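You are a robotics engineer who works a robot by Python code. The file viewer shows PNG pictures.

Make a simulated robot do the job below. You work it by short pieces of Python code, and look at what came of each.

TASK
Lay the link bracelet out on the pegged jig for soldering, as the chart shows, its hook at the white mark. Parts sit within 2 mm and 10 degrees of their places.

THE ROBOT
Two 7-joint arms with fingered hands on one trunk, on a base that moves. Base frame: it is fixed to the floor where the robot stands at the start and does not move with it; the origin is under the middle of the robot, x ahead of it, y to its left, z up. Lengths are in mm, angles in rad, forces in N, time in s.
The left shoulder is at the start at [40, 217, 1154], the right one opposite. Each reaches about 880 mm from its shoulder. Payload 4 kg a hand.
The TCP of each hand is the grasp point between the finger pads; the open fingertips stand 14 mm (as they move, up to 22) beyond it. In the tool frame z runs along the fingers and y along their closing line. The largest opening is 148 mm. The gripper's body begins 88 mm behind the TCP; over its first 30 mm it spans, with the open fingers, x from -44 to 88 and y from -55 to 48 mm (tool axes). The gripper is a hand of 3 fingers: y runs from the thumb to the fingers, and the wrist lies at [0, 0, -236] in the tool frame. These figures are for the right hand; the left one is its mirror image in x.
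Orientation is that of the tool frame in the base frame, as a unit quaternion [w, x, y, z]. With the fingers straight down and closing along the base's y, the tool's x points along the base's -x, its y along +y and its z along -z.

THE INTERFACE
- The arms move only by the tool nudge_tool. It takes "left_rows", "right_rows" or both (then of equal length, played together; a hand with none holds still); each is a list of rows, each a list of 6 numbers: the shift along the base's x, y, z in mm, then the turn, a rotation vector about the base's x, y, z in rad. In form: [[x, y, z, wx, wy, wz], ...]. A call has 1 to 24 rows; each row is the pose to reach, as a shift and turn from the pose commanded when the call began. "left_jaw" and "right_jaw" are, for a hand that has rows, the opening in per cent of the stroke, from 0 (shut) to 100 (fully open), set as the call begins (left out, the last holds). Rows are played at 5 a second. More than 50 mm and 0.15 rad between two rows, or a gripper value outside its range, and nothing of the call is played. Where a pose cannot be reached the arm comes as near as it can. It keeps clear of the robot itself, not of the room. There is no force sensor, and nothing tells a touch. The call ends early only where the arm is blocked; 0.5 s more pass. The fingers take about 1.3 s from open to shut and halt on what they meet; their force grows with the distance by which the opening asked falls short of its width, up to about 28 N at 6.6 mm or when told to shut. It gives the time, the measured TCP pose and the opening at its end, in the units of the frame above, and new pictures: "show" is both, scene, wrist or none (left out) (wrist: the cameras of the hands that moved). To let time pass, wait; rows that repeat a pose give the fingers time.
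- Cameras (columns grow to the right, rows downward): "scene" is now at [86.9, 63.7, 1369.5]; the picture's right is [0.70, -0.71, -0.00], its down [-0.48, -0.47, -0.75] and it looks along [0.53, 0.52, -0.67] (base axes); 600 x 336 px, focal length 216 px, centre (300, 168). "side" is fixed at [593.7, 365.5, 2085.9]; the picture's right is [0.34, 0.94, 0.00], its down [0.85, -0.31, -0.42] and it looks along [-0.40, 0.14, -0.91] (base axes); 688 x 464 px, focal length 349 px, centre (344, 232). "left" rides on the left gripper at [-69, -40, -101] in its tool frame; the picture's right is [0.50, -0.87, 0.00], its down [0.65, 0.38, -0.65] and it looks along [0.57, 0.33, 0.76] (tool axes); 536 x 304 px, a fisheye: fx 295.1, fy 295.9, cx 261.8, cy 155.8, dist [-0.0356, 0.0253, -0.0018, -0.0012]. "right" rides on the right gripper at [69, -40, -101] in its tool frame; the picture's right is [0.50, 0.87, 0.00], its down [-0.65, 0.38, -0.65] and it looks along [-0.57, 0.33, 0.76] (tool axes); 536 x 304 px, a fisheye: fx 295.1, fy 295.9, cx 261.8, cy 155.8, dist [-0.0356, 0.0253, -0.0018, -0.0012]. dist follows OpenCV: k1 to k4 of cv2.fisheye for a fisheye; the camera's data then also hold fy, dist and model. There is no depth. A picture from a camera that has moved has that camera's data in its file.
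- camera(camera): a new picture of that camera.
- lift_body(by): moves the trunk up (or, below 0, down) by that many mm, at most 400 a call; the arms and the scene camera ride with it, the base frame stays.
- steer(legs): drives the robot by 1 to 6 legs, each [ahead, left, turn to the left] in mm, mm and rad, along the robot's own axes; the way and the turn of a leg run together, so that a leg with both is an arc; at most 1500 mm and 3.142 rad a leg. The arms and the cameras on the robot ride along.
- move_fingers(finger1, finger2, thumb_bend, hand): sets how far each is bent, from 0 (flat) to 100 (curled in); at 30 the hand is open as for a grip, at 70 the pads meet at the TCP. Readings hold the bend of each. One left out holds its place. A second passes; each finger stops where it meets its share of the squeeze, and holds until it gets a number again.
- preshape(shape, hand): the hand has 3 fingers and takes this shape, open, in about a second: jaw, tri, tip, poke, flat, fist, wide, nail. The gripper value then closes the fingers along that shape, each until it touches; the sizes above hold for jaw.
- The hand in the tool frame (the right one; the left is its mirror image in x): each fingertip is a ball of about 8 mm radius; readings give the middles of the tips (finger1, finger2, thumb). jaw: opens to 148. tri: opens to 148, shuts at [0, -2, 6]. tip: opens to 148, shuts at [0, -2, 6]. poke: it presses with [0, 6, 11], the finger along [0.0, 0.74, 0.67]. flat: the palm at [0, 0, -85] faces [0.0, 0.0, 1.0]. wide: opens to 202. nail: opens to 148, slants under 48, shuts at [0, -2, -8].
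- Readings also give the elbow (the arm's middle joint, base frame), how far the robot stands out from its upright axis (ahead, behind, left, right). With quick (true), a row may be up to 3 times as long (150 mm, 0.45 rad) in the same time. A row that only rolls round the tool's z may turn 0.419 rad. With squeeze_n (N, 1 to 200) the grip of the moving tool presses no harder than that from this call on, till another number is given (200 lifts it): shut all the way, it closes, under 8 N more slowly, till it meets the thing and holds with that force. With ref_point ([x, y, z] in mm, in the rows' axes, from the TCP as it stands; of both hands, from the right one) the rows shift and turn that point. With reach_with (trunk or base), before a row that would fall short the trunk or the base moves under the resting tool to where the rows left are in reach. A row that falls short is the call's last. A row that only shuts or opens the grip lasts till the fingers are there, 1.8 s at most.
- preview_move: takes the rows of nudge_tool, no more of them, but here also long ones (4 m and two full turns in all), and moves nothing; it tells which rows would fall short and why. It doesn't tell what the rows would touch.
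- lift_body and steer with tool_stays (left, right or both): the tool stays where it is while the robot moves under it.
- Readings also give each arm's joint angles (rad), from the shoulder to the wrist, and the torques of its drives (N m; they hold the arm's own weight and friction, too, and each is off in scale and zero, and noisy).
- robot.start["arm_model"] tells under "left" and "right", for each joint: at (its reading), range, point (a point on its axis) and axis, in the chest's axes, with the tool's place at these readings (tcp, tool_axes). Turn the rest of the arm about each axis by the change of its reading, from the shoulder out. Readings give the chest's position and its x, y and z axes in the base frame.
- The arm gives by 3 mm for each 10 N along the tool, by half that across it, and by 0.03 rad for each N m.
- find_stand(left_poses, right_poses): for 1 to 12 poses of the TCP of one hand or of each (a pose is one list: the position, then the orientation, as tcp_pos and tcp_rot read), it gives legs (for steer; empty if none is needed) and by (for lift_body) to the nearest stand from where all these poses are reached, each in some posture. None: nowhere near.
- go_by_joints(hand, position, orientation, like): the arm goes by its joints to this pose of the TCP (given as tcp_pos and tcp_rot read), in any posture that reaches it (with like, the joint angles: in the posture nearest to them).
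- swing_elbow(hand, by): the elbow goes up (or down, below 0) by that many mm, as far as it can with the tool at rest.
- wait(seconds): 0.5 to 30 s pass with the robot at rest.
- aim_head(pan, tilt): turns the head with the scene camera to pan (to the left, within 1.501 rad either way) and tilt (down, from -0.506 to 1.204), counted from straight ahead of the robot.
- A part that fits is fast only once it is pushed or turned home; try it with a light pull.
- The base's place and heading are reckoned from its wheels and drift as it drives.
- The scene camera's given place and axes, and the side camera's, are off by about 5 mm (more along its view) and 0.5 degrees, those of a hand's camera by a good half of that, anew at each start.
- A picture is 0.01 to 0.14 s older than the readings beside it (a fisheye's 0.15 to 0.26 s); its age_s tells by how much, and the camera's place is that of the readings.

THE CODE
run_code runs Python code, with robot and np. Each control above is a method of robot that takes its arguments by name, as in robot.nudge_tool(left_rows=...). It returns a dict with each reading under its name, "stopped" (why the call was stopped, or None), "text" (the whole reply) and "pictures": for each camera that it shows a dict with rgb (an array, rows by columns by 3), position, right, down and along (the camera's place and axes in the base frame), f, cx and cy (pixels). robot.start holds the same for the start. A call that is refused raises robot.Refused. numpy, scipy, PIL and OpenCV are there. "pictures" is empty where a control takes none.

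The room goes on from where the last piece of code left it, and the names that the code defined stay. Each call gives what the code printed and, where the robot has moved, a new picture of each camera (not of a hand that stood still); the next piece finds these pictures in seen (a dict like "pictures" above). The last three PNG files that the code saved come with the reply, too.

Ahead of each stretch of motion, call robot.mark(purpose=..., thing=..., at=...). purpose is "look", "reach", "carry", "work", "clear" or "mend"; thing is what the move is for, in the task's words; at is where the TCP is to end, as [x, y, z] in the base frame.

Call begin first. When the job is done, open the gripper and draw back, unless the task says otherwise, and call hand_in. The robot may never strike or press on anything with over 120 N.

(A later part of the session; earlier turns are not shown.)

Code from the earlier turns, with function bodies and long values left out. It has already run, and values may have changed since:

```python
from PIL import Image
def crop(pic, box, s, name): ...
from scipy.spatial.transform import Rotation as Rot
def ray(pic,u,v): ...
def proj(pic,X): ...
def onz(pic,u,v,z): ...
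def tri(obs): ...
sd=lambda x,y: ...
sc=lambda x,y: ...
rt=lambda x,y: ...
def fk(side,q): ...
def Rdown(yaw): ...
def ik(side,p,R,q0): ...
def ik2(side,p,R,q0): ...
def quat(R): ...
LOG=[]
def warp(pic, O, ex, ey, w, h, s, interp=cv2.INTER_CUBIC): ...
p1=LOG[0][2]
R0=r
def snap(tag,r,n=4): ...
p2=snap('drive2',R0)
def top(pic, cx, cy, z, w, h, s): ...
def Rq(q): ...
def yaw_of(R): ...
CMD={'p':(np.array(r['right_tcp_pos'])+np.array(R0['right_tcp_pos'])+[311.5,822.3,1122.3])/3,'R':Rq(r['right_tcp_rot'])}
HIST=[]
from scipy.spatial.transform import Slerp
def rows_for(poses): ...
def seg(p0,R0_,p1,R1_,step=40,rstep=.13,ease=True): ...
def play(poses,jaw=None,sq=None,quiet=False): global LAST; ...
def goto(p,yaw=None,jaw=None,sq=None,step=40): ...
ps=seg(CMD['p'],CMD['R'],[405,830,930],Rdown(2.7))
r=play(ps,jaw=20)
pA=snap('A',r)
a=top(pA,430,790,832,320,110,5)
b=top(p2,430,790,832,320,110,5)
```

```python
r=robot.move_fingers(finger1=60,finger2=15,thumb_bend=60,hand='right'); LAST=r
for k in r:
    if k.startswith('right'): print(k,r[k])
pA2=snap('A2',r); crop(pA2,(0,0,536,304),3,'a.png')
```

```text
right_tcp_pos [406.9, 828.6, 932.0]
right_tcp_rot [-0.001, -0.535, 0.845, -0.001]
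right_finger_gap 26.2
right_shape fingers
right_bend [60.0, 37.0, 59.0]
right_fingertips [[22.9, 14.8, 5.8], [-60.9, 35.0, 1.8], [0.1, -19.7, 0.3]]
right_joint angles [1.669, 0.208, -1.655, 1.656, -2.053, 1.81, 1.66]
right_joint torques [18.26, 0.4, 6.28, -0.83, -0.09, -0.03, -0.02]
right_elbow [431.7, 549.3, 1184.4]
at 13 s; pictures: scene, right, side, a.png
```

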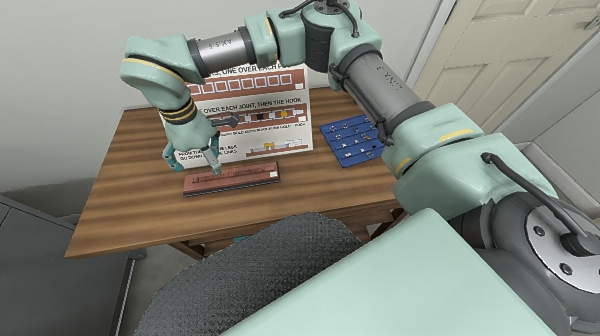

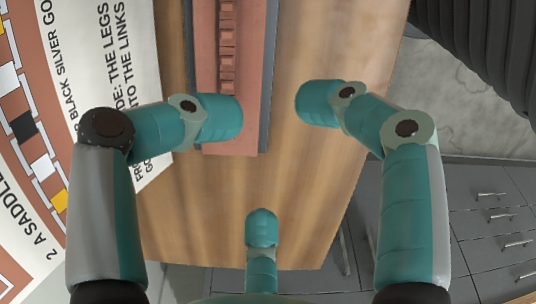

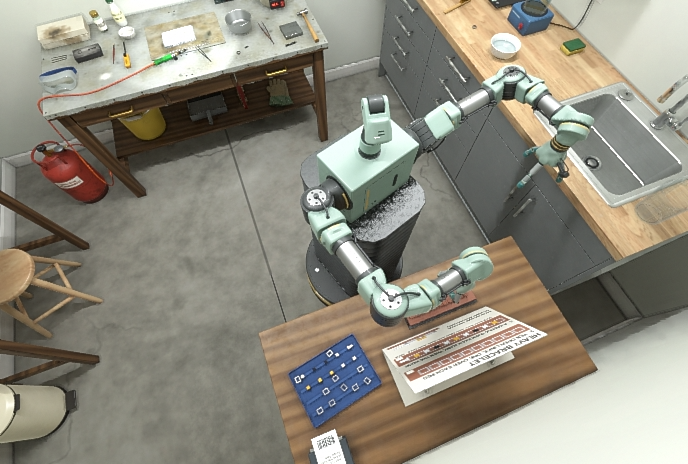

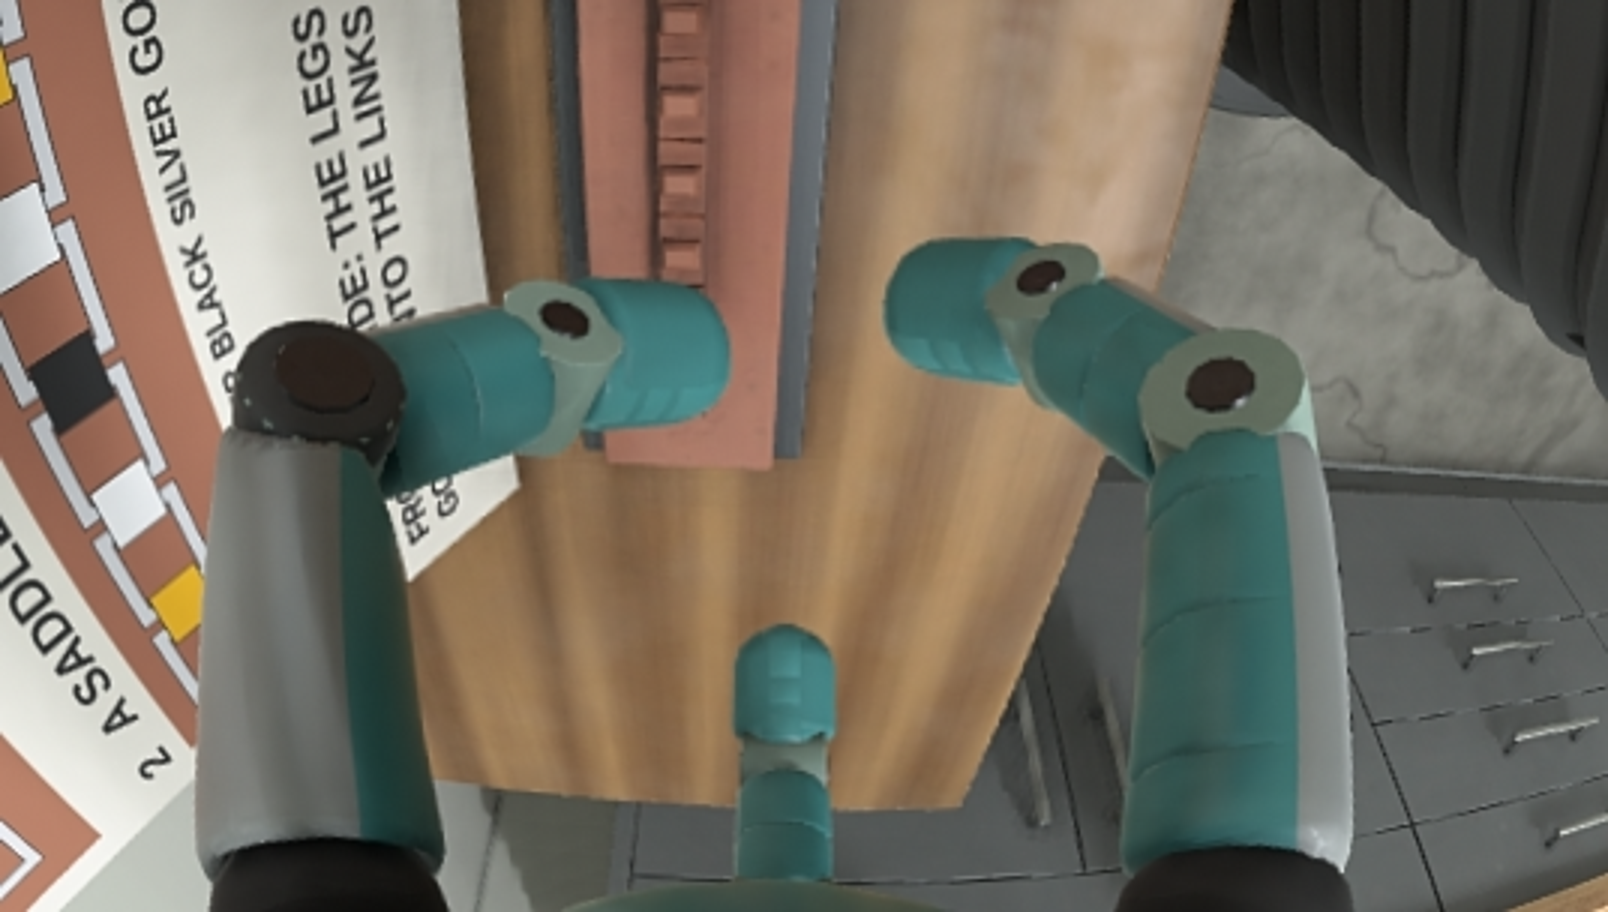

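```python
r=robot.wait(seconds=0.5); LAST=r
def show(r):
    for k in ('time','right_tcp_pos','right_tcp_rot','right_finger_gap','right_shape','right_bend','right_fingertips'): print(k,r[k])
show(r)
pA3=snap('A3',r); 
im=Image.fromarray(pA3['rgb']).resize((1608,912),Image.BICUBIC)
from PIL import ImageDraw
def tips_base(r): return np.array(r['right_tcp_pos'])+np.array(r['right_fingertips'])@Rq(r['right_tcp_rot']).T
def draw_tips(pic,r,s=3,box=(0,0,536,304)):
    im=Image.fromarray(pic['rgb']).crop(box); im=im.resize((im.width*s,im.height*s),Image.BICUBIC); d=ImageDraw.Draw(im)
    for T in tips_base(r):
        u,v=proj(pic,T)[0]; rad=295*8/np.linalg.norm(T-pic['position'])*s
        u=(u+.5-box[0])*s;v=(v+.5-box[1])*s
        d.ellipse([u-rad,v-rad,u+rad,v+rad],outline=(255,255,0)); d.ellipse([u-2,v-2,u+2,v+2],fill=(255,0,0))
    return im
draw_tips(pA3,r).save('a.png'); draw_tips(pA,LOG[2][1]).save('b.png')
```

```text
time 14.0
right_tcp_pos [406.9, 828.6, 932.0]
right_tcp_rot [-0.001, -0.535, 0.845, -0.001]
right_finger_gap 31.2
right_shape fingers
right_bend [60.0, 31.0, 60.0]
right_fingertips [[22.9, 14.8, 5.8], [-69.8, 40.2, 1.9], [0.5, -25.9, 6.1]]
at 14 s; pictures: scene, right, side, a.png, b.png
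```

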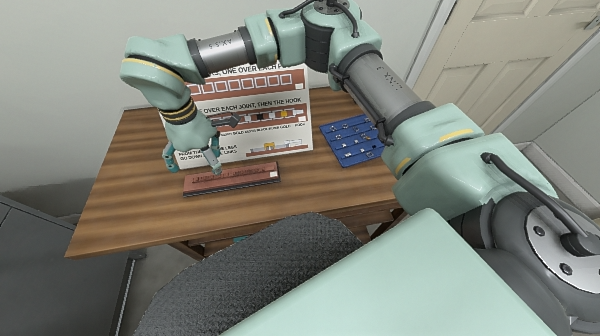

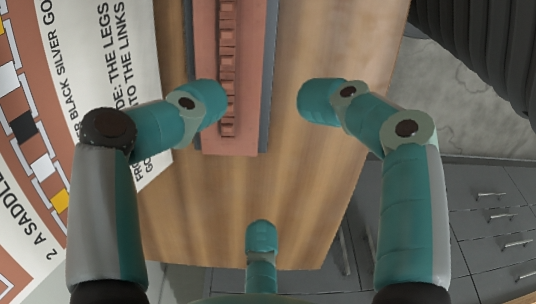

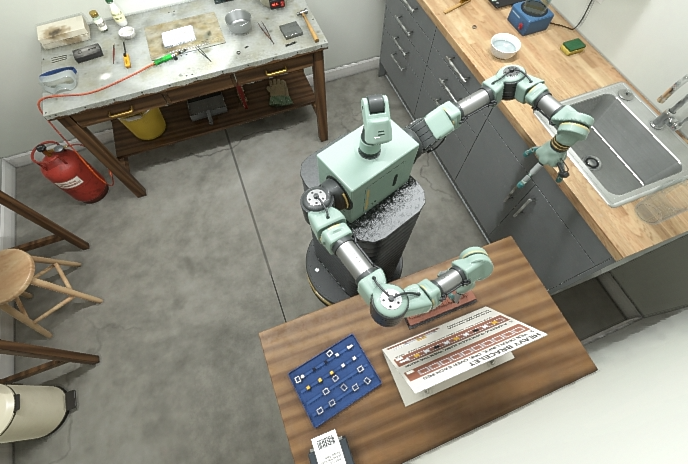

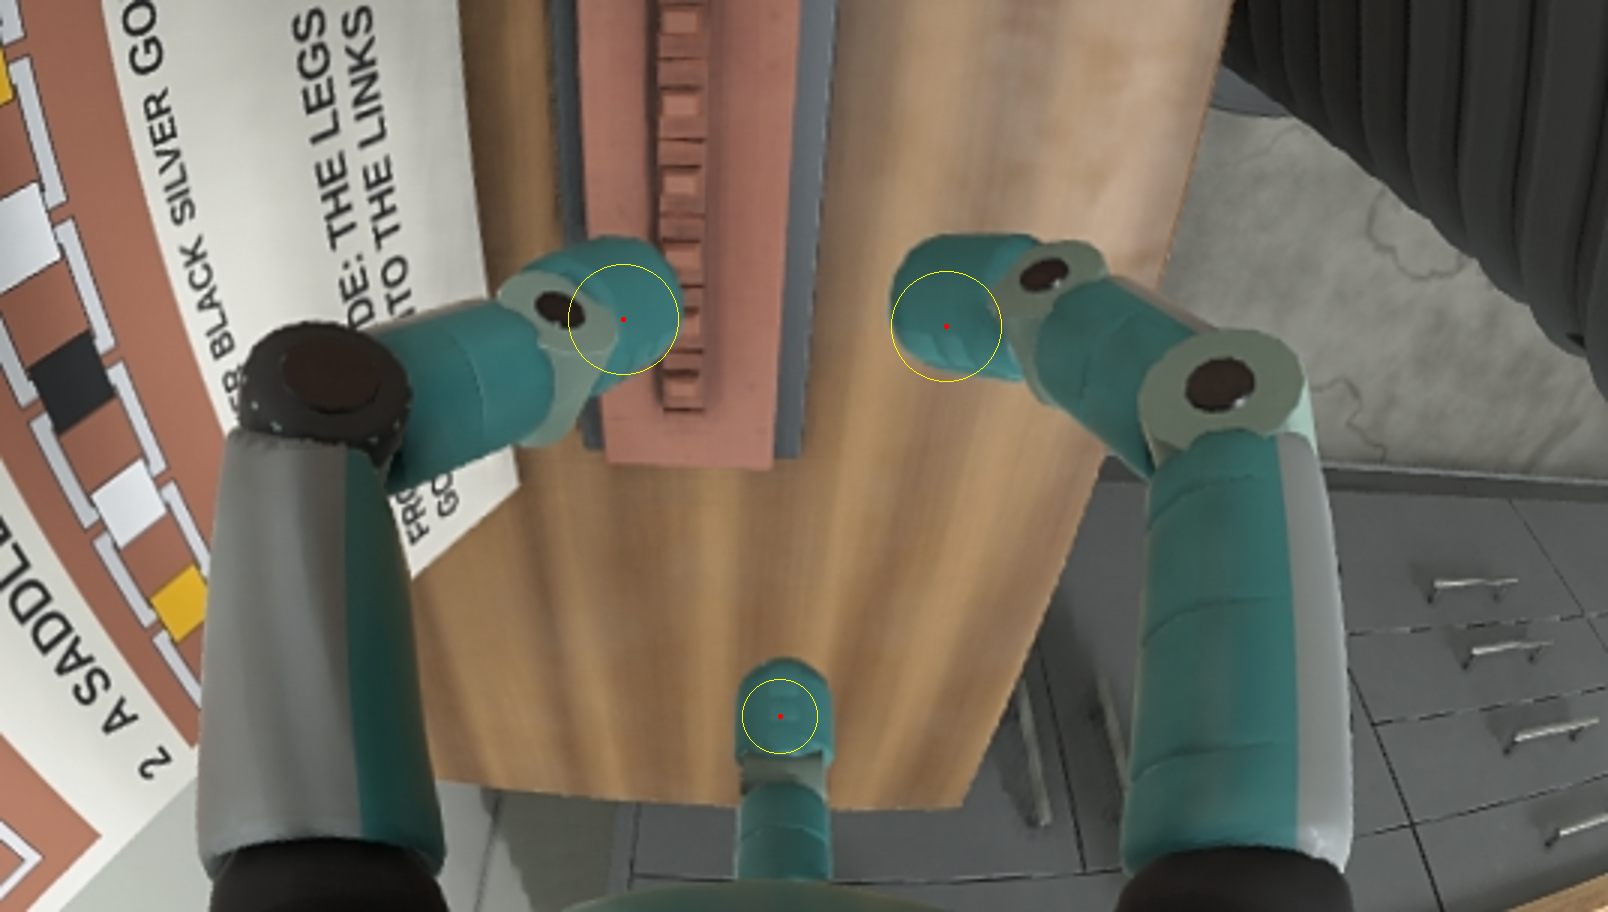

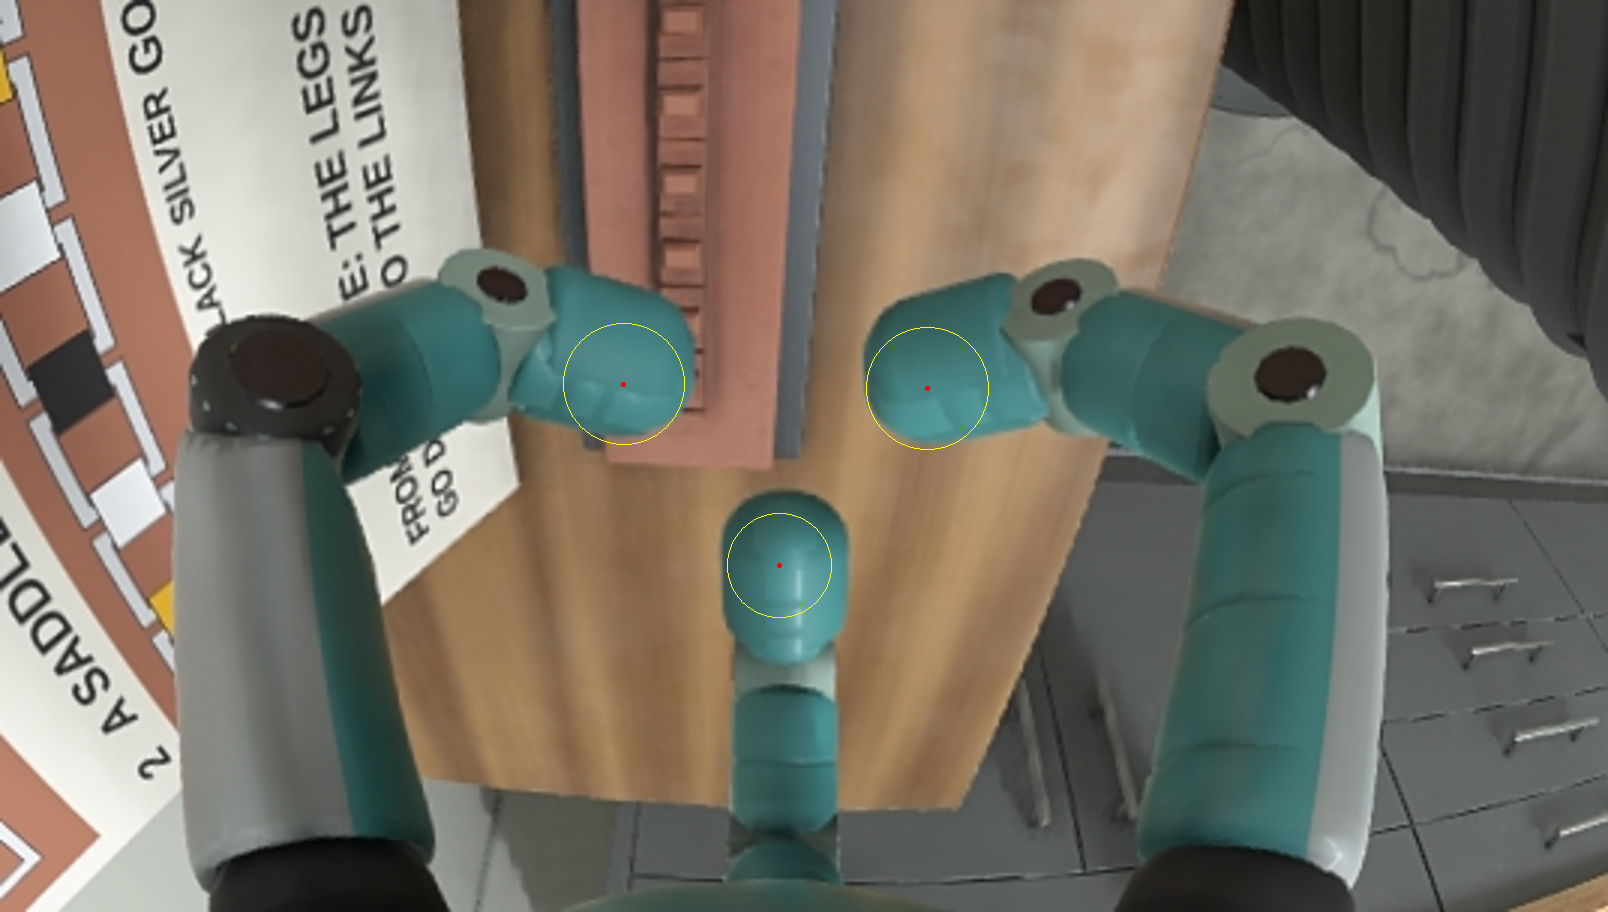

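```python
def px(pic,box,s): return lambda x,y:(pic,box[0]+x/s-.5,box[1]+y/s-.5)
f2=px(p2,(110,0),8); fA=px(pA,(170,0),7)
print(tri([f2(1045,910),fA(228,1080)]))
print(tri([f2(1248,745),fA(615,1097)]))
print('base',tri([f2(1295,715),fA(683,1068)]))
for a,b in [((840,590),(400,600)),((760,515),(400,430)),((675,445),(400,245)),((592,370),(400,50))]:
    print(tri([f2(*a),fA(*b)]))
```

```text
(array([454.42, 934.8 , 822.13]), [0.1, 0.1])
(array([400.58, 934.34, 819.82]), [1.0, 1.0])
base (array([391.65, 938.59, 809.2 ]), [0.3, 0.3])
(array([430.16, 854.12, 833.64]), [0.3, 0.3])
(array([430.51, 833.75, 833.42]), [0.6, 0.6])
(array([431.21, 813.04, 834.51]), [0.4, 0.4])
(array([432.09, 792.7 , 833.26]), [0.6, 0.6])
at 14 s; pictures: none, as the robot has not moved
```

```python
r=goto([428,700,880],2.64); show(r)
pB=snap('B',r); crop(pB,(130,0,400,200),6,'a.png')
```

```text
t 15.5 tcp [427.9, 697.9, 882.3] err [-0.1 -2.1  2.3] rot err(mrad) [ 4.  0. -3.] gap 31.2 stopped None
time 15.5
right_tcp_pos [427.9, 697.9, 882.3]
right_tcp_rot [0.001, -0.508, 0.861, 0.002]
right_finger_gap 31.2
right_shape fingers
right_bend [60.0, 15.0, 60.0]
right_fingertips [[22.9, 14.8, 5.8], [-86.1, 49.2, -3.6], [0.5, -25.9, 6.1]]
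at 15 s; pictures: scene, right, side, a.png
```

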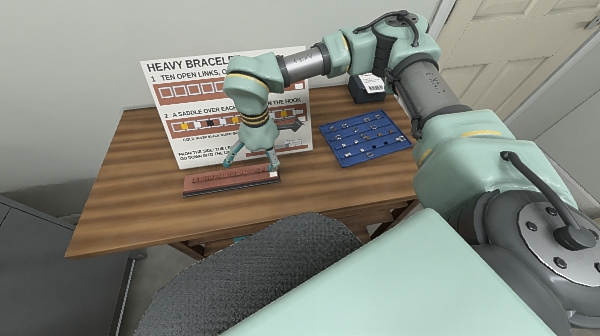

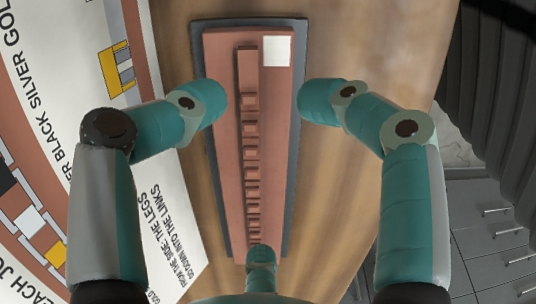

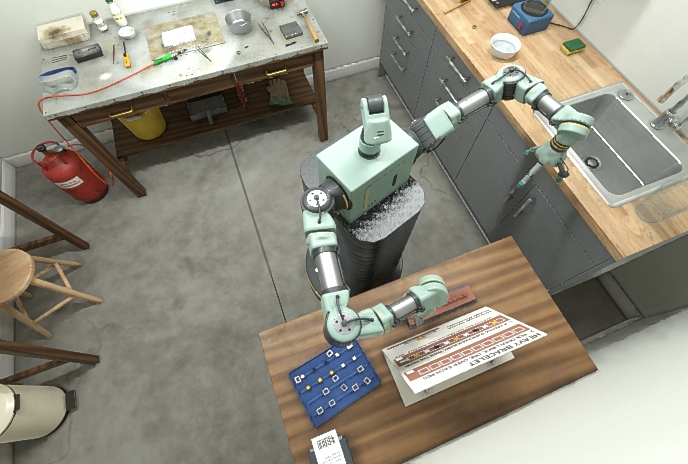

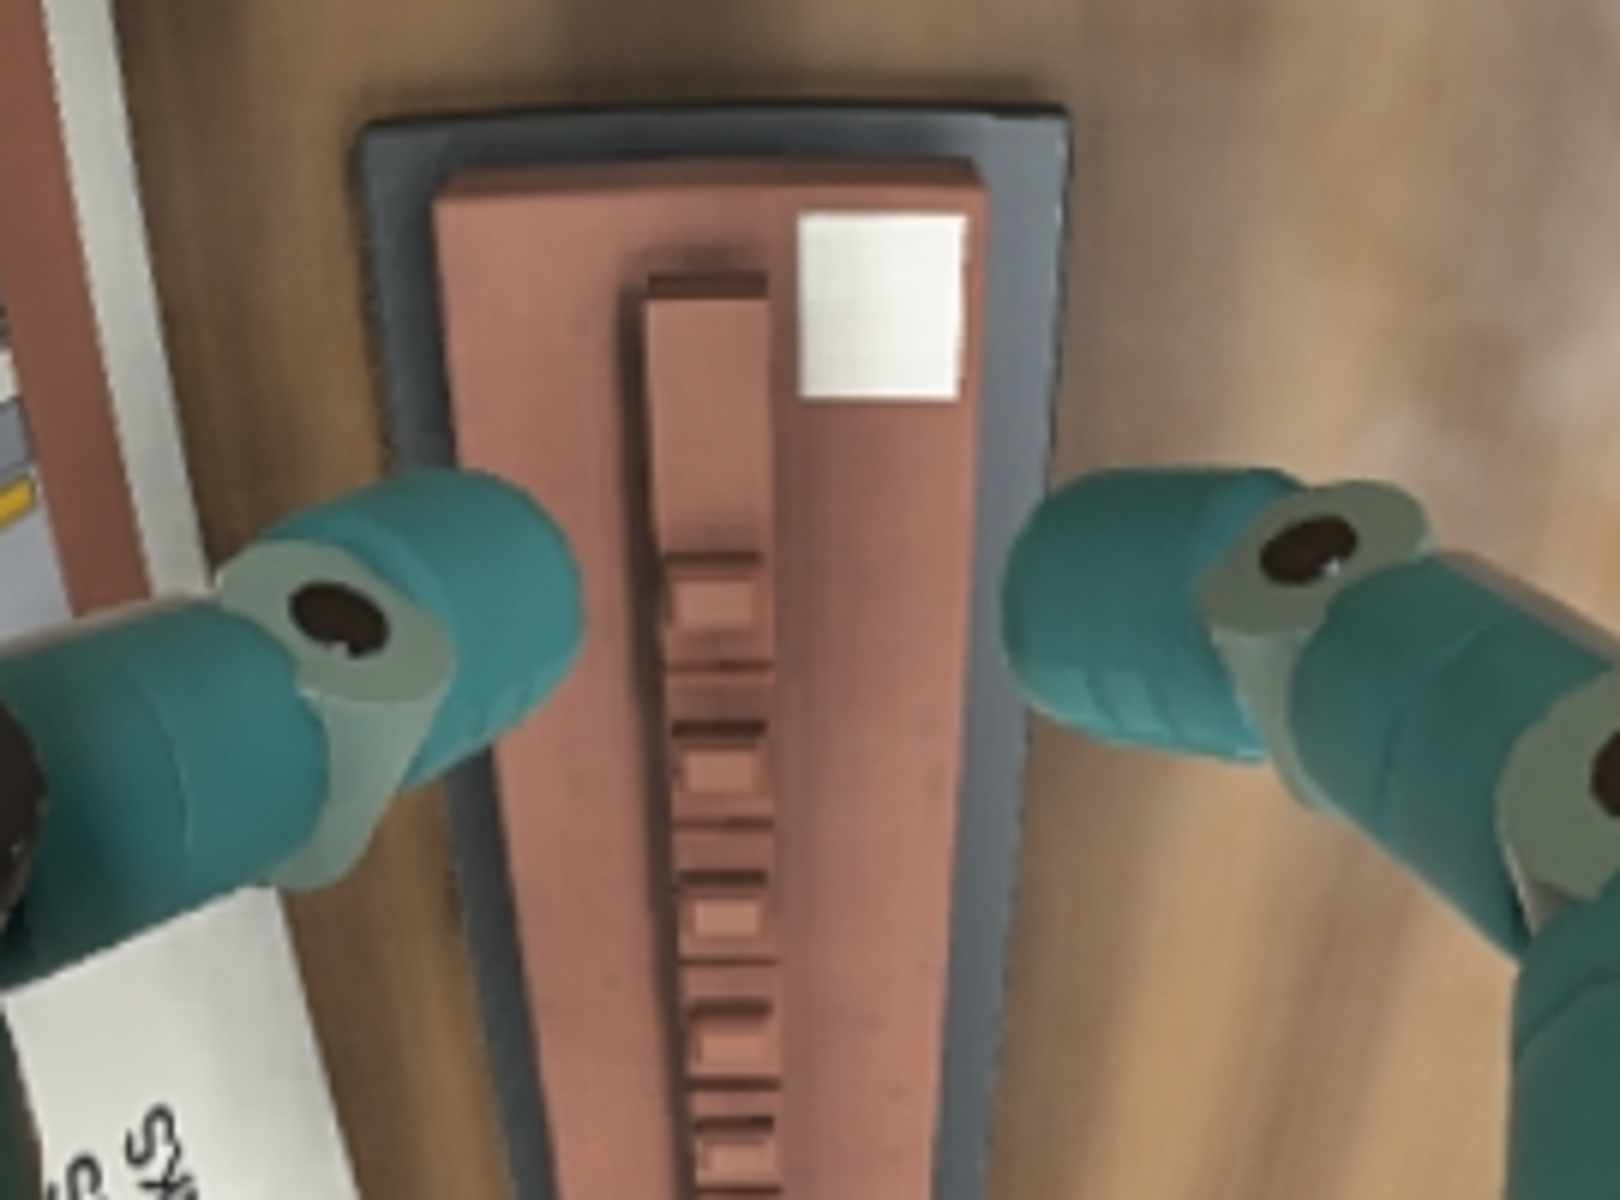

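```python
r=robot.move_fingers(finger2=0,hand='right')
ps=seg(CMD['p'],CMD['R'],[430,590,890],Rdown(4.3),rstep=.145)
print(robot.preview_move(right_rows=rows_for(ps))['text'])
r=play(ps); show(r); print(r['right_joint angles'],r['right_elbow'])
pC=snap('C',r); crop(pC,(0,0,536,304),3,'a.png')
```

```text
every row is in reach
right fingertips at the last pose, as now bent (base frame): [[445.0, 566.0, 885.0], [318.0, 576.0, 906.0], [440.0, 612.0, 885.0]]
t 19.3 tcp [429.1, 588.1, 891.7] err [-0.9 -1.9  1.7] rot err(mrad) [-6.  1. -5.] gap 31.2 stopped None
time 19.3
right_tcp_pos [429.1, 588.1, 891.7]
right_tcp_rot [0.003, 0.978, -0.207, 0.0]
right_finger_gap 31.2
right_shape fingers
right_bend [60.0, 2.0, 60.0]
right_fingertips [[22.9, 14.8, 5.8], [-96.6, 55.8, -13.7], [0.5, -25.9, 6.1]]
[1.799, 0.836, -1.967, 2.133, -2.016, 1.552, -0.003] [409.9, 319.1, 1203.6]
at 19 s; pictures: scene, right, side, a.png
```

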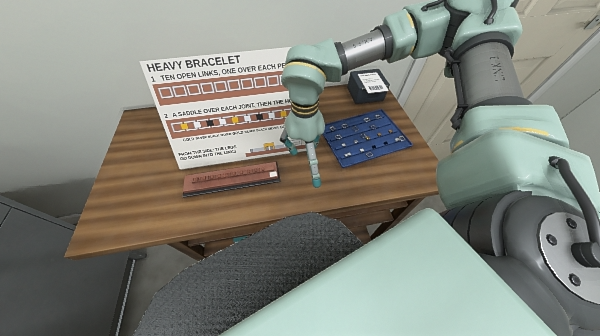

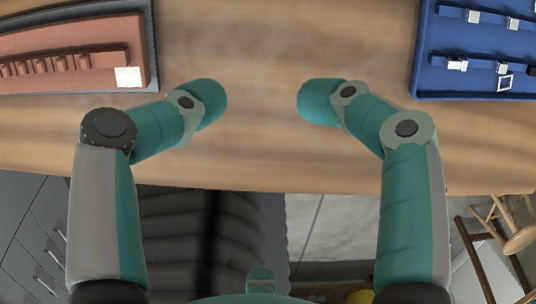

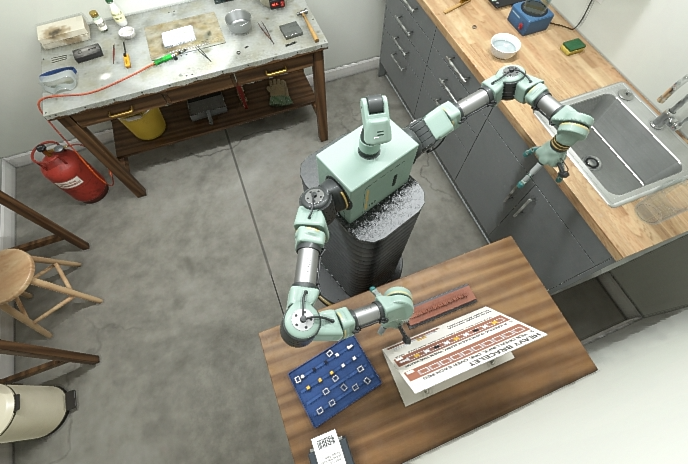

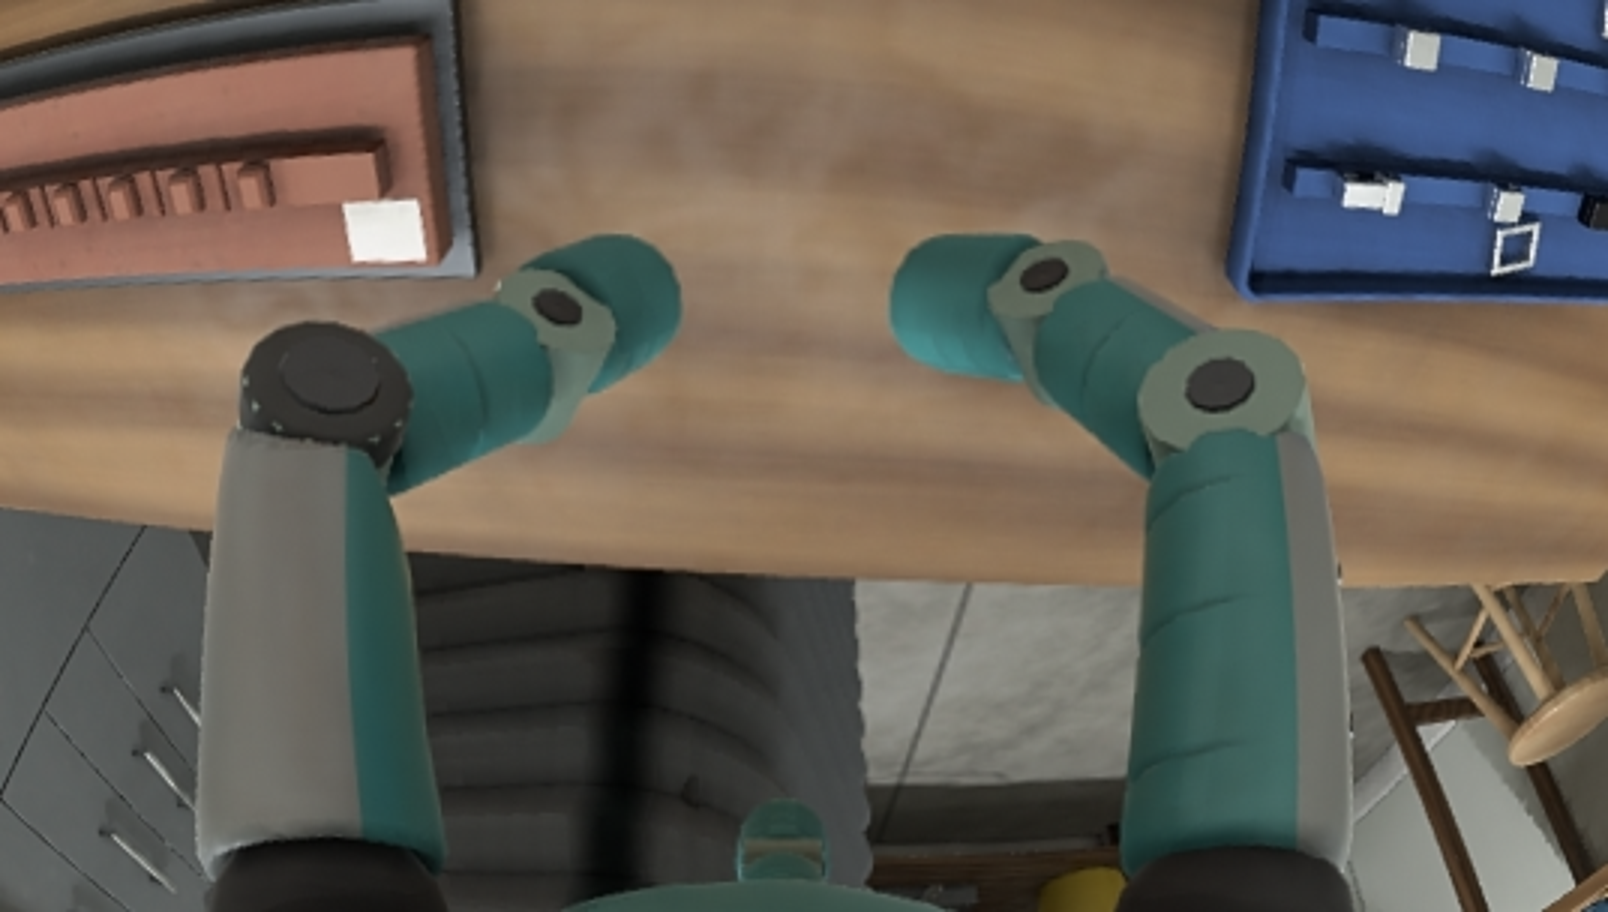

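```python
crop(pC,(0,20,160,100),10,'a.png'); crop(pC,(406,0,536,105),10,'b.png')
ps=seg(CMD['p'],CMD['R'],[495,435,890],Rdown(5.7),rstep=.145)
r=play(ps); show(r); print(r['right_joint angles'],r['right_elbow'])
pD=snap('D',r); crop(pD,(0,0,536,304),3,'c.png')
```

```text
t 22.0 tcp [491.7, 432.8, 891.0] err [-3.3 -2.2  1. ] rot err(mrad) [-2.  4. -2.] gap 31.2 stopped None
time 22.0
right_tcp_pos [491.7, 432.8, 891.0]
right_tcp_rot [0.0, 0.881, 0.473, -0.002]
right_finger_gap 31.2
right_shape fingers
right_bend [60.0, 2.0, 60.0]
right_fingertips [[22.9, 14.8, 5.8], [-96.6, 55.8, -13.7], [0.5, -25.9, 6.1]]
[1.953, 1.185, -2.152, 1.951, -1.981, 1.564, -1.955] [332.3, 210.1, 1199.9]
at 22 s; pictures: scene, right, side, a.png, b.png, c.png
```

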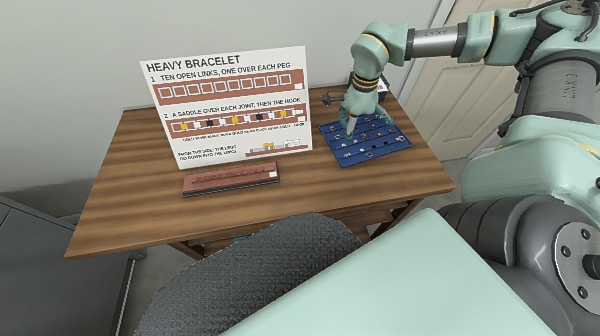

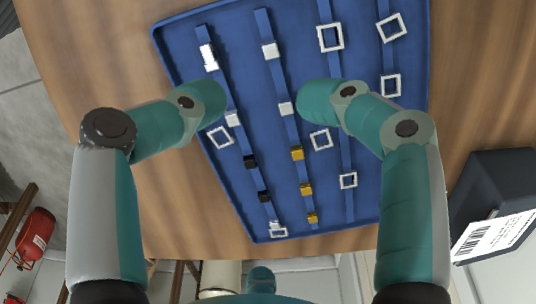

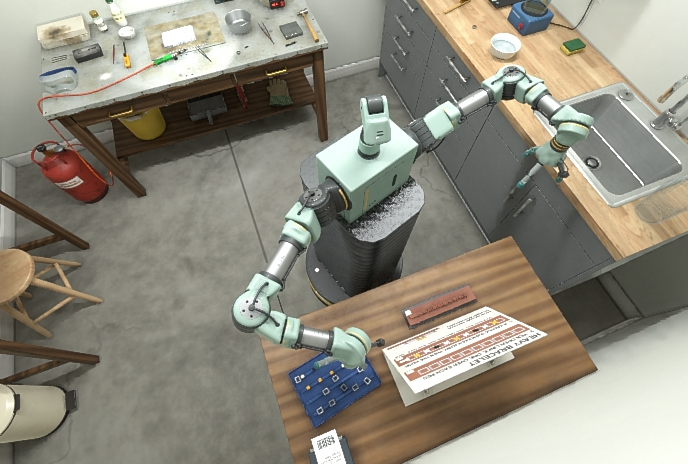

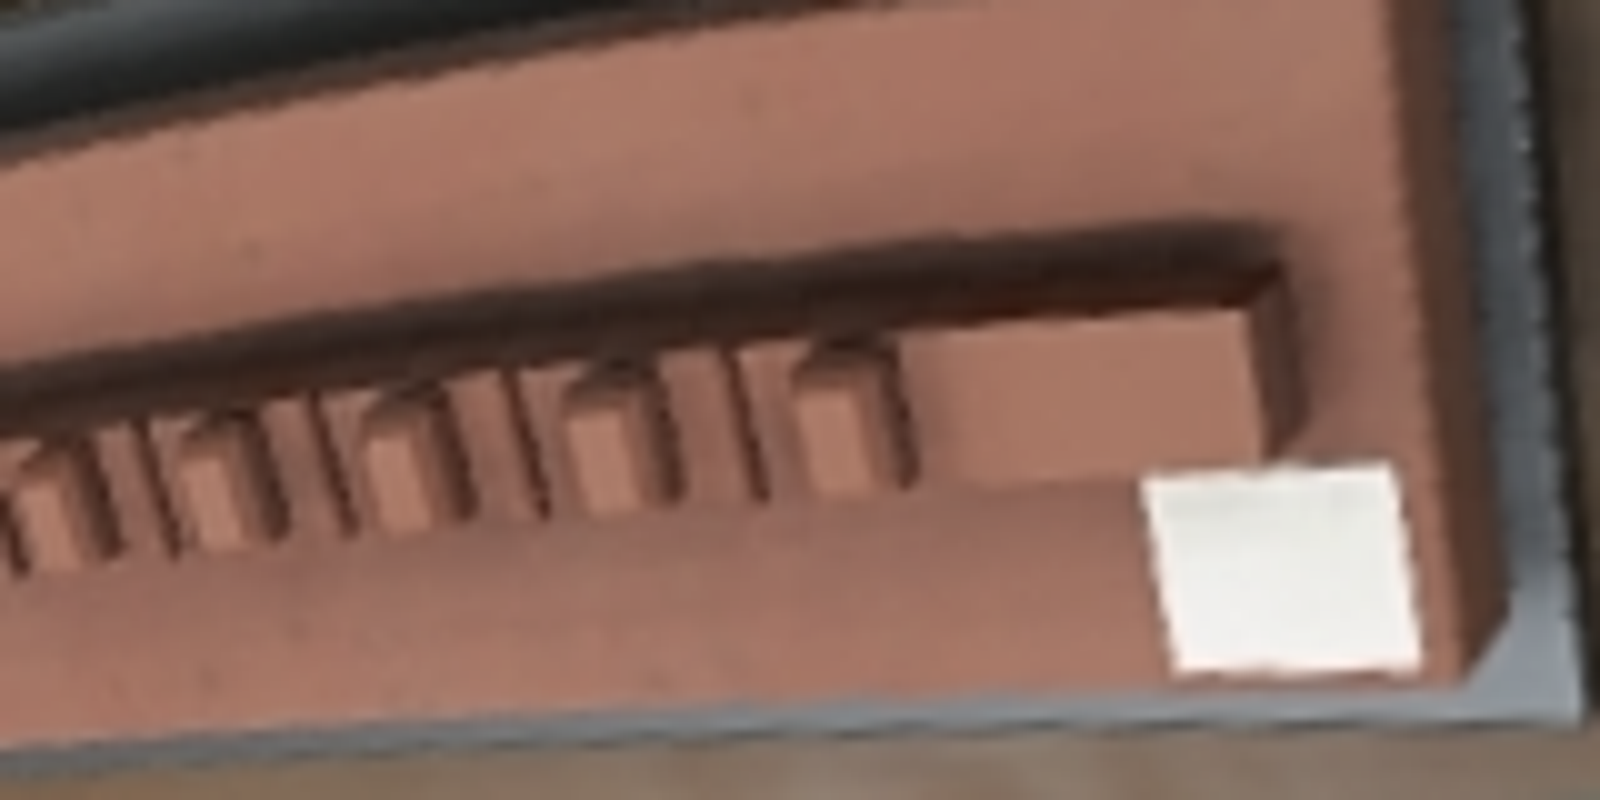

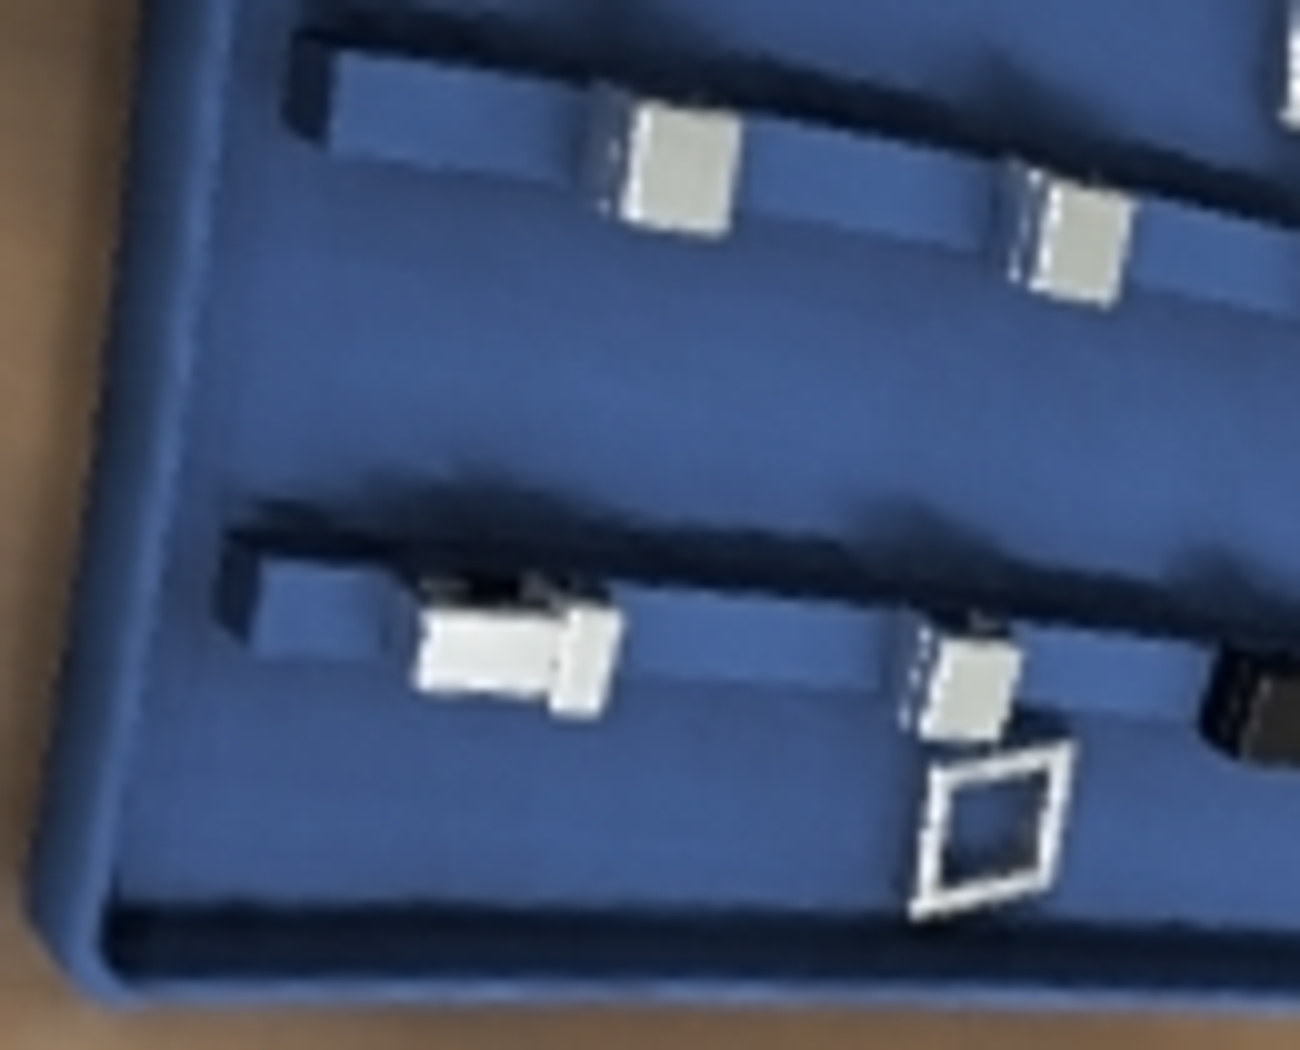

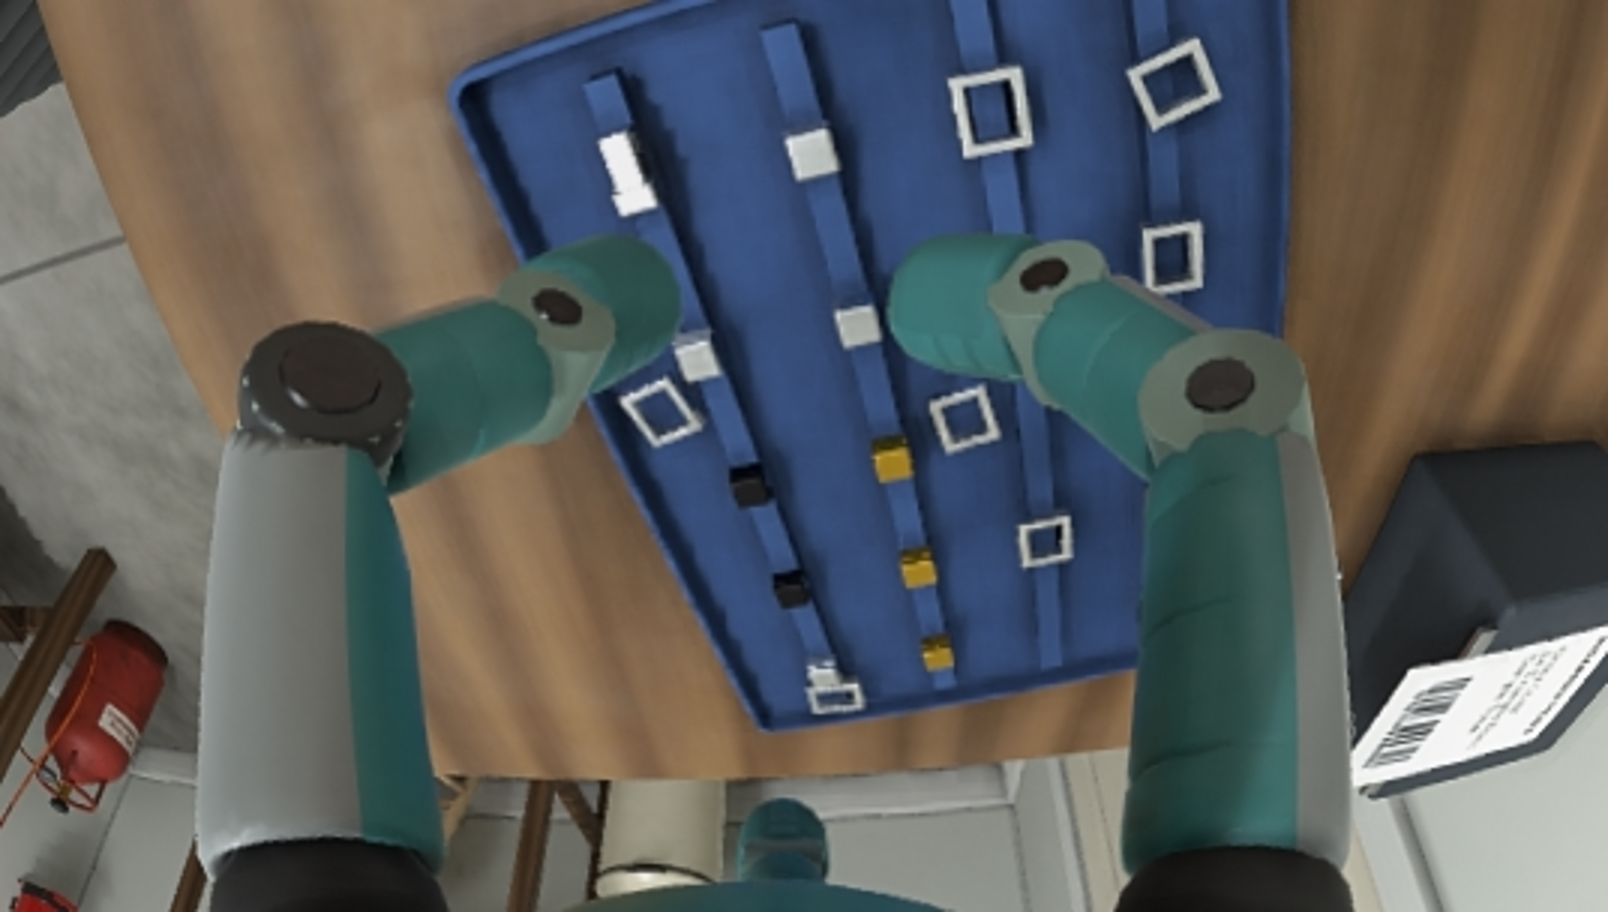

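```python
crop(pD,(140,0,300,160),9,'a.png'); crop(pD,(280,0,440,110),9,'b.png'); crop(pD,(220,120,380,250),9,'c.png')
```

```text
at 22 s; pictures: a.png, b.png, c.png
```

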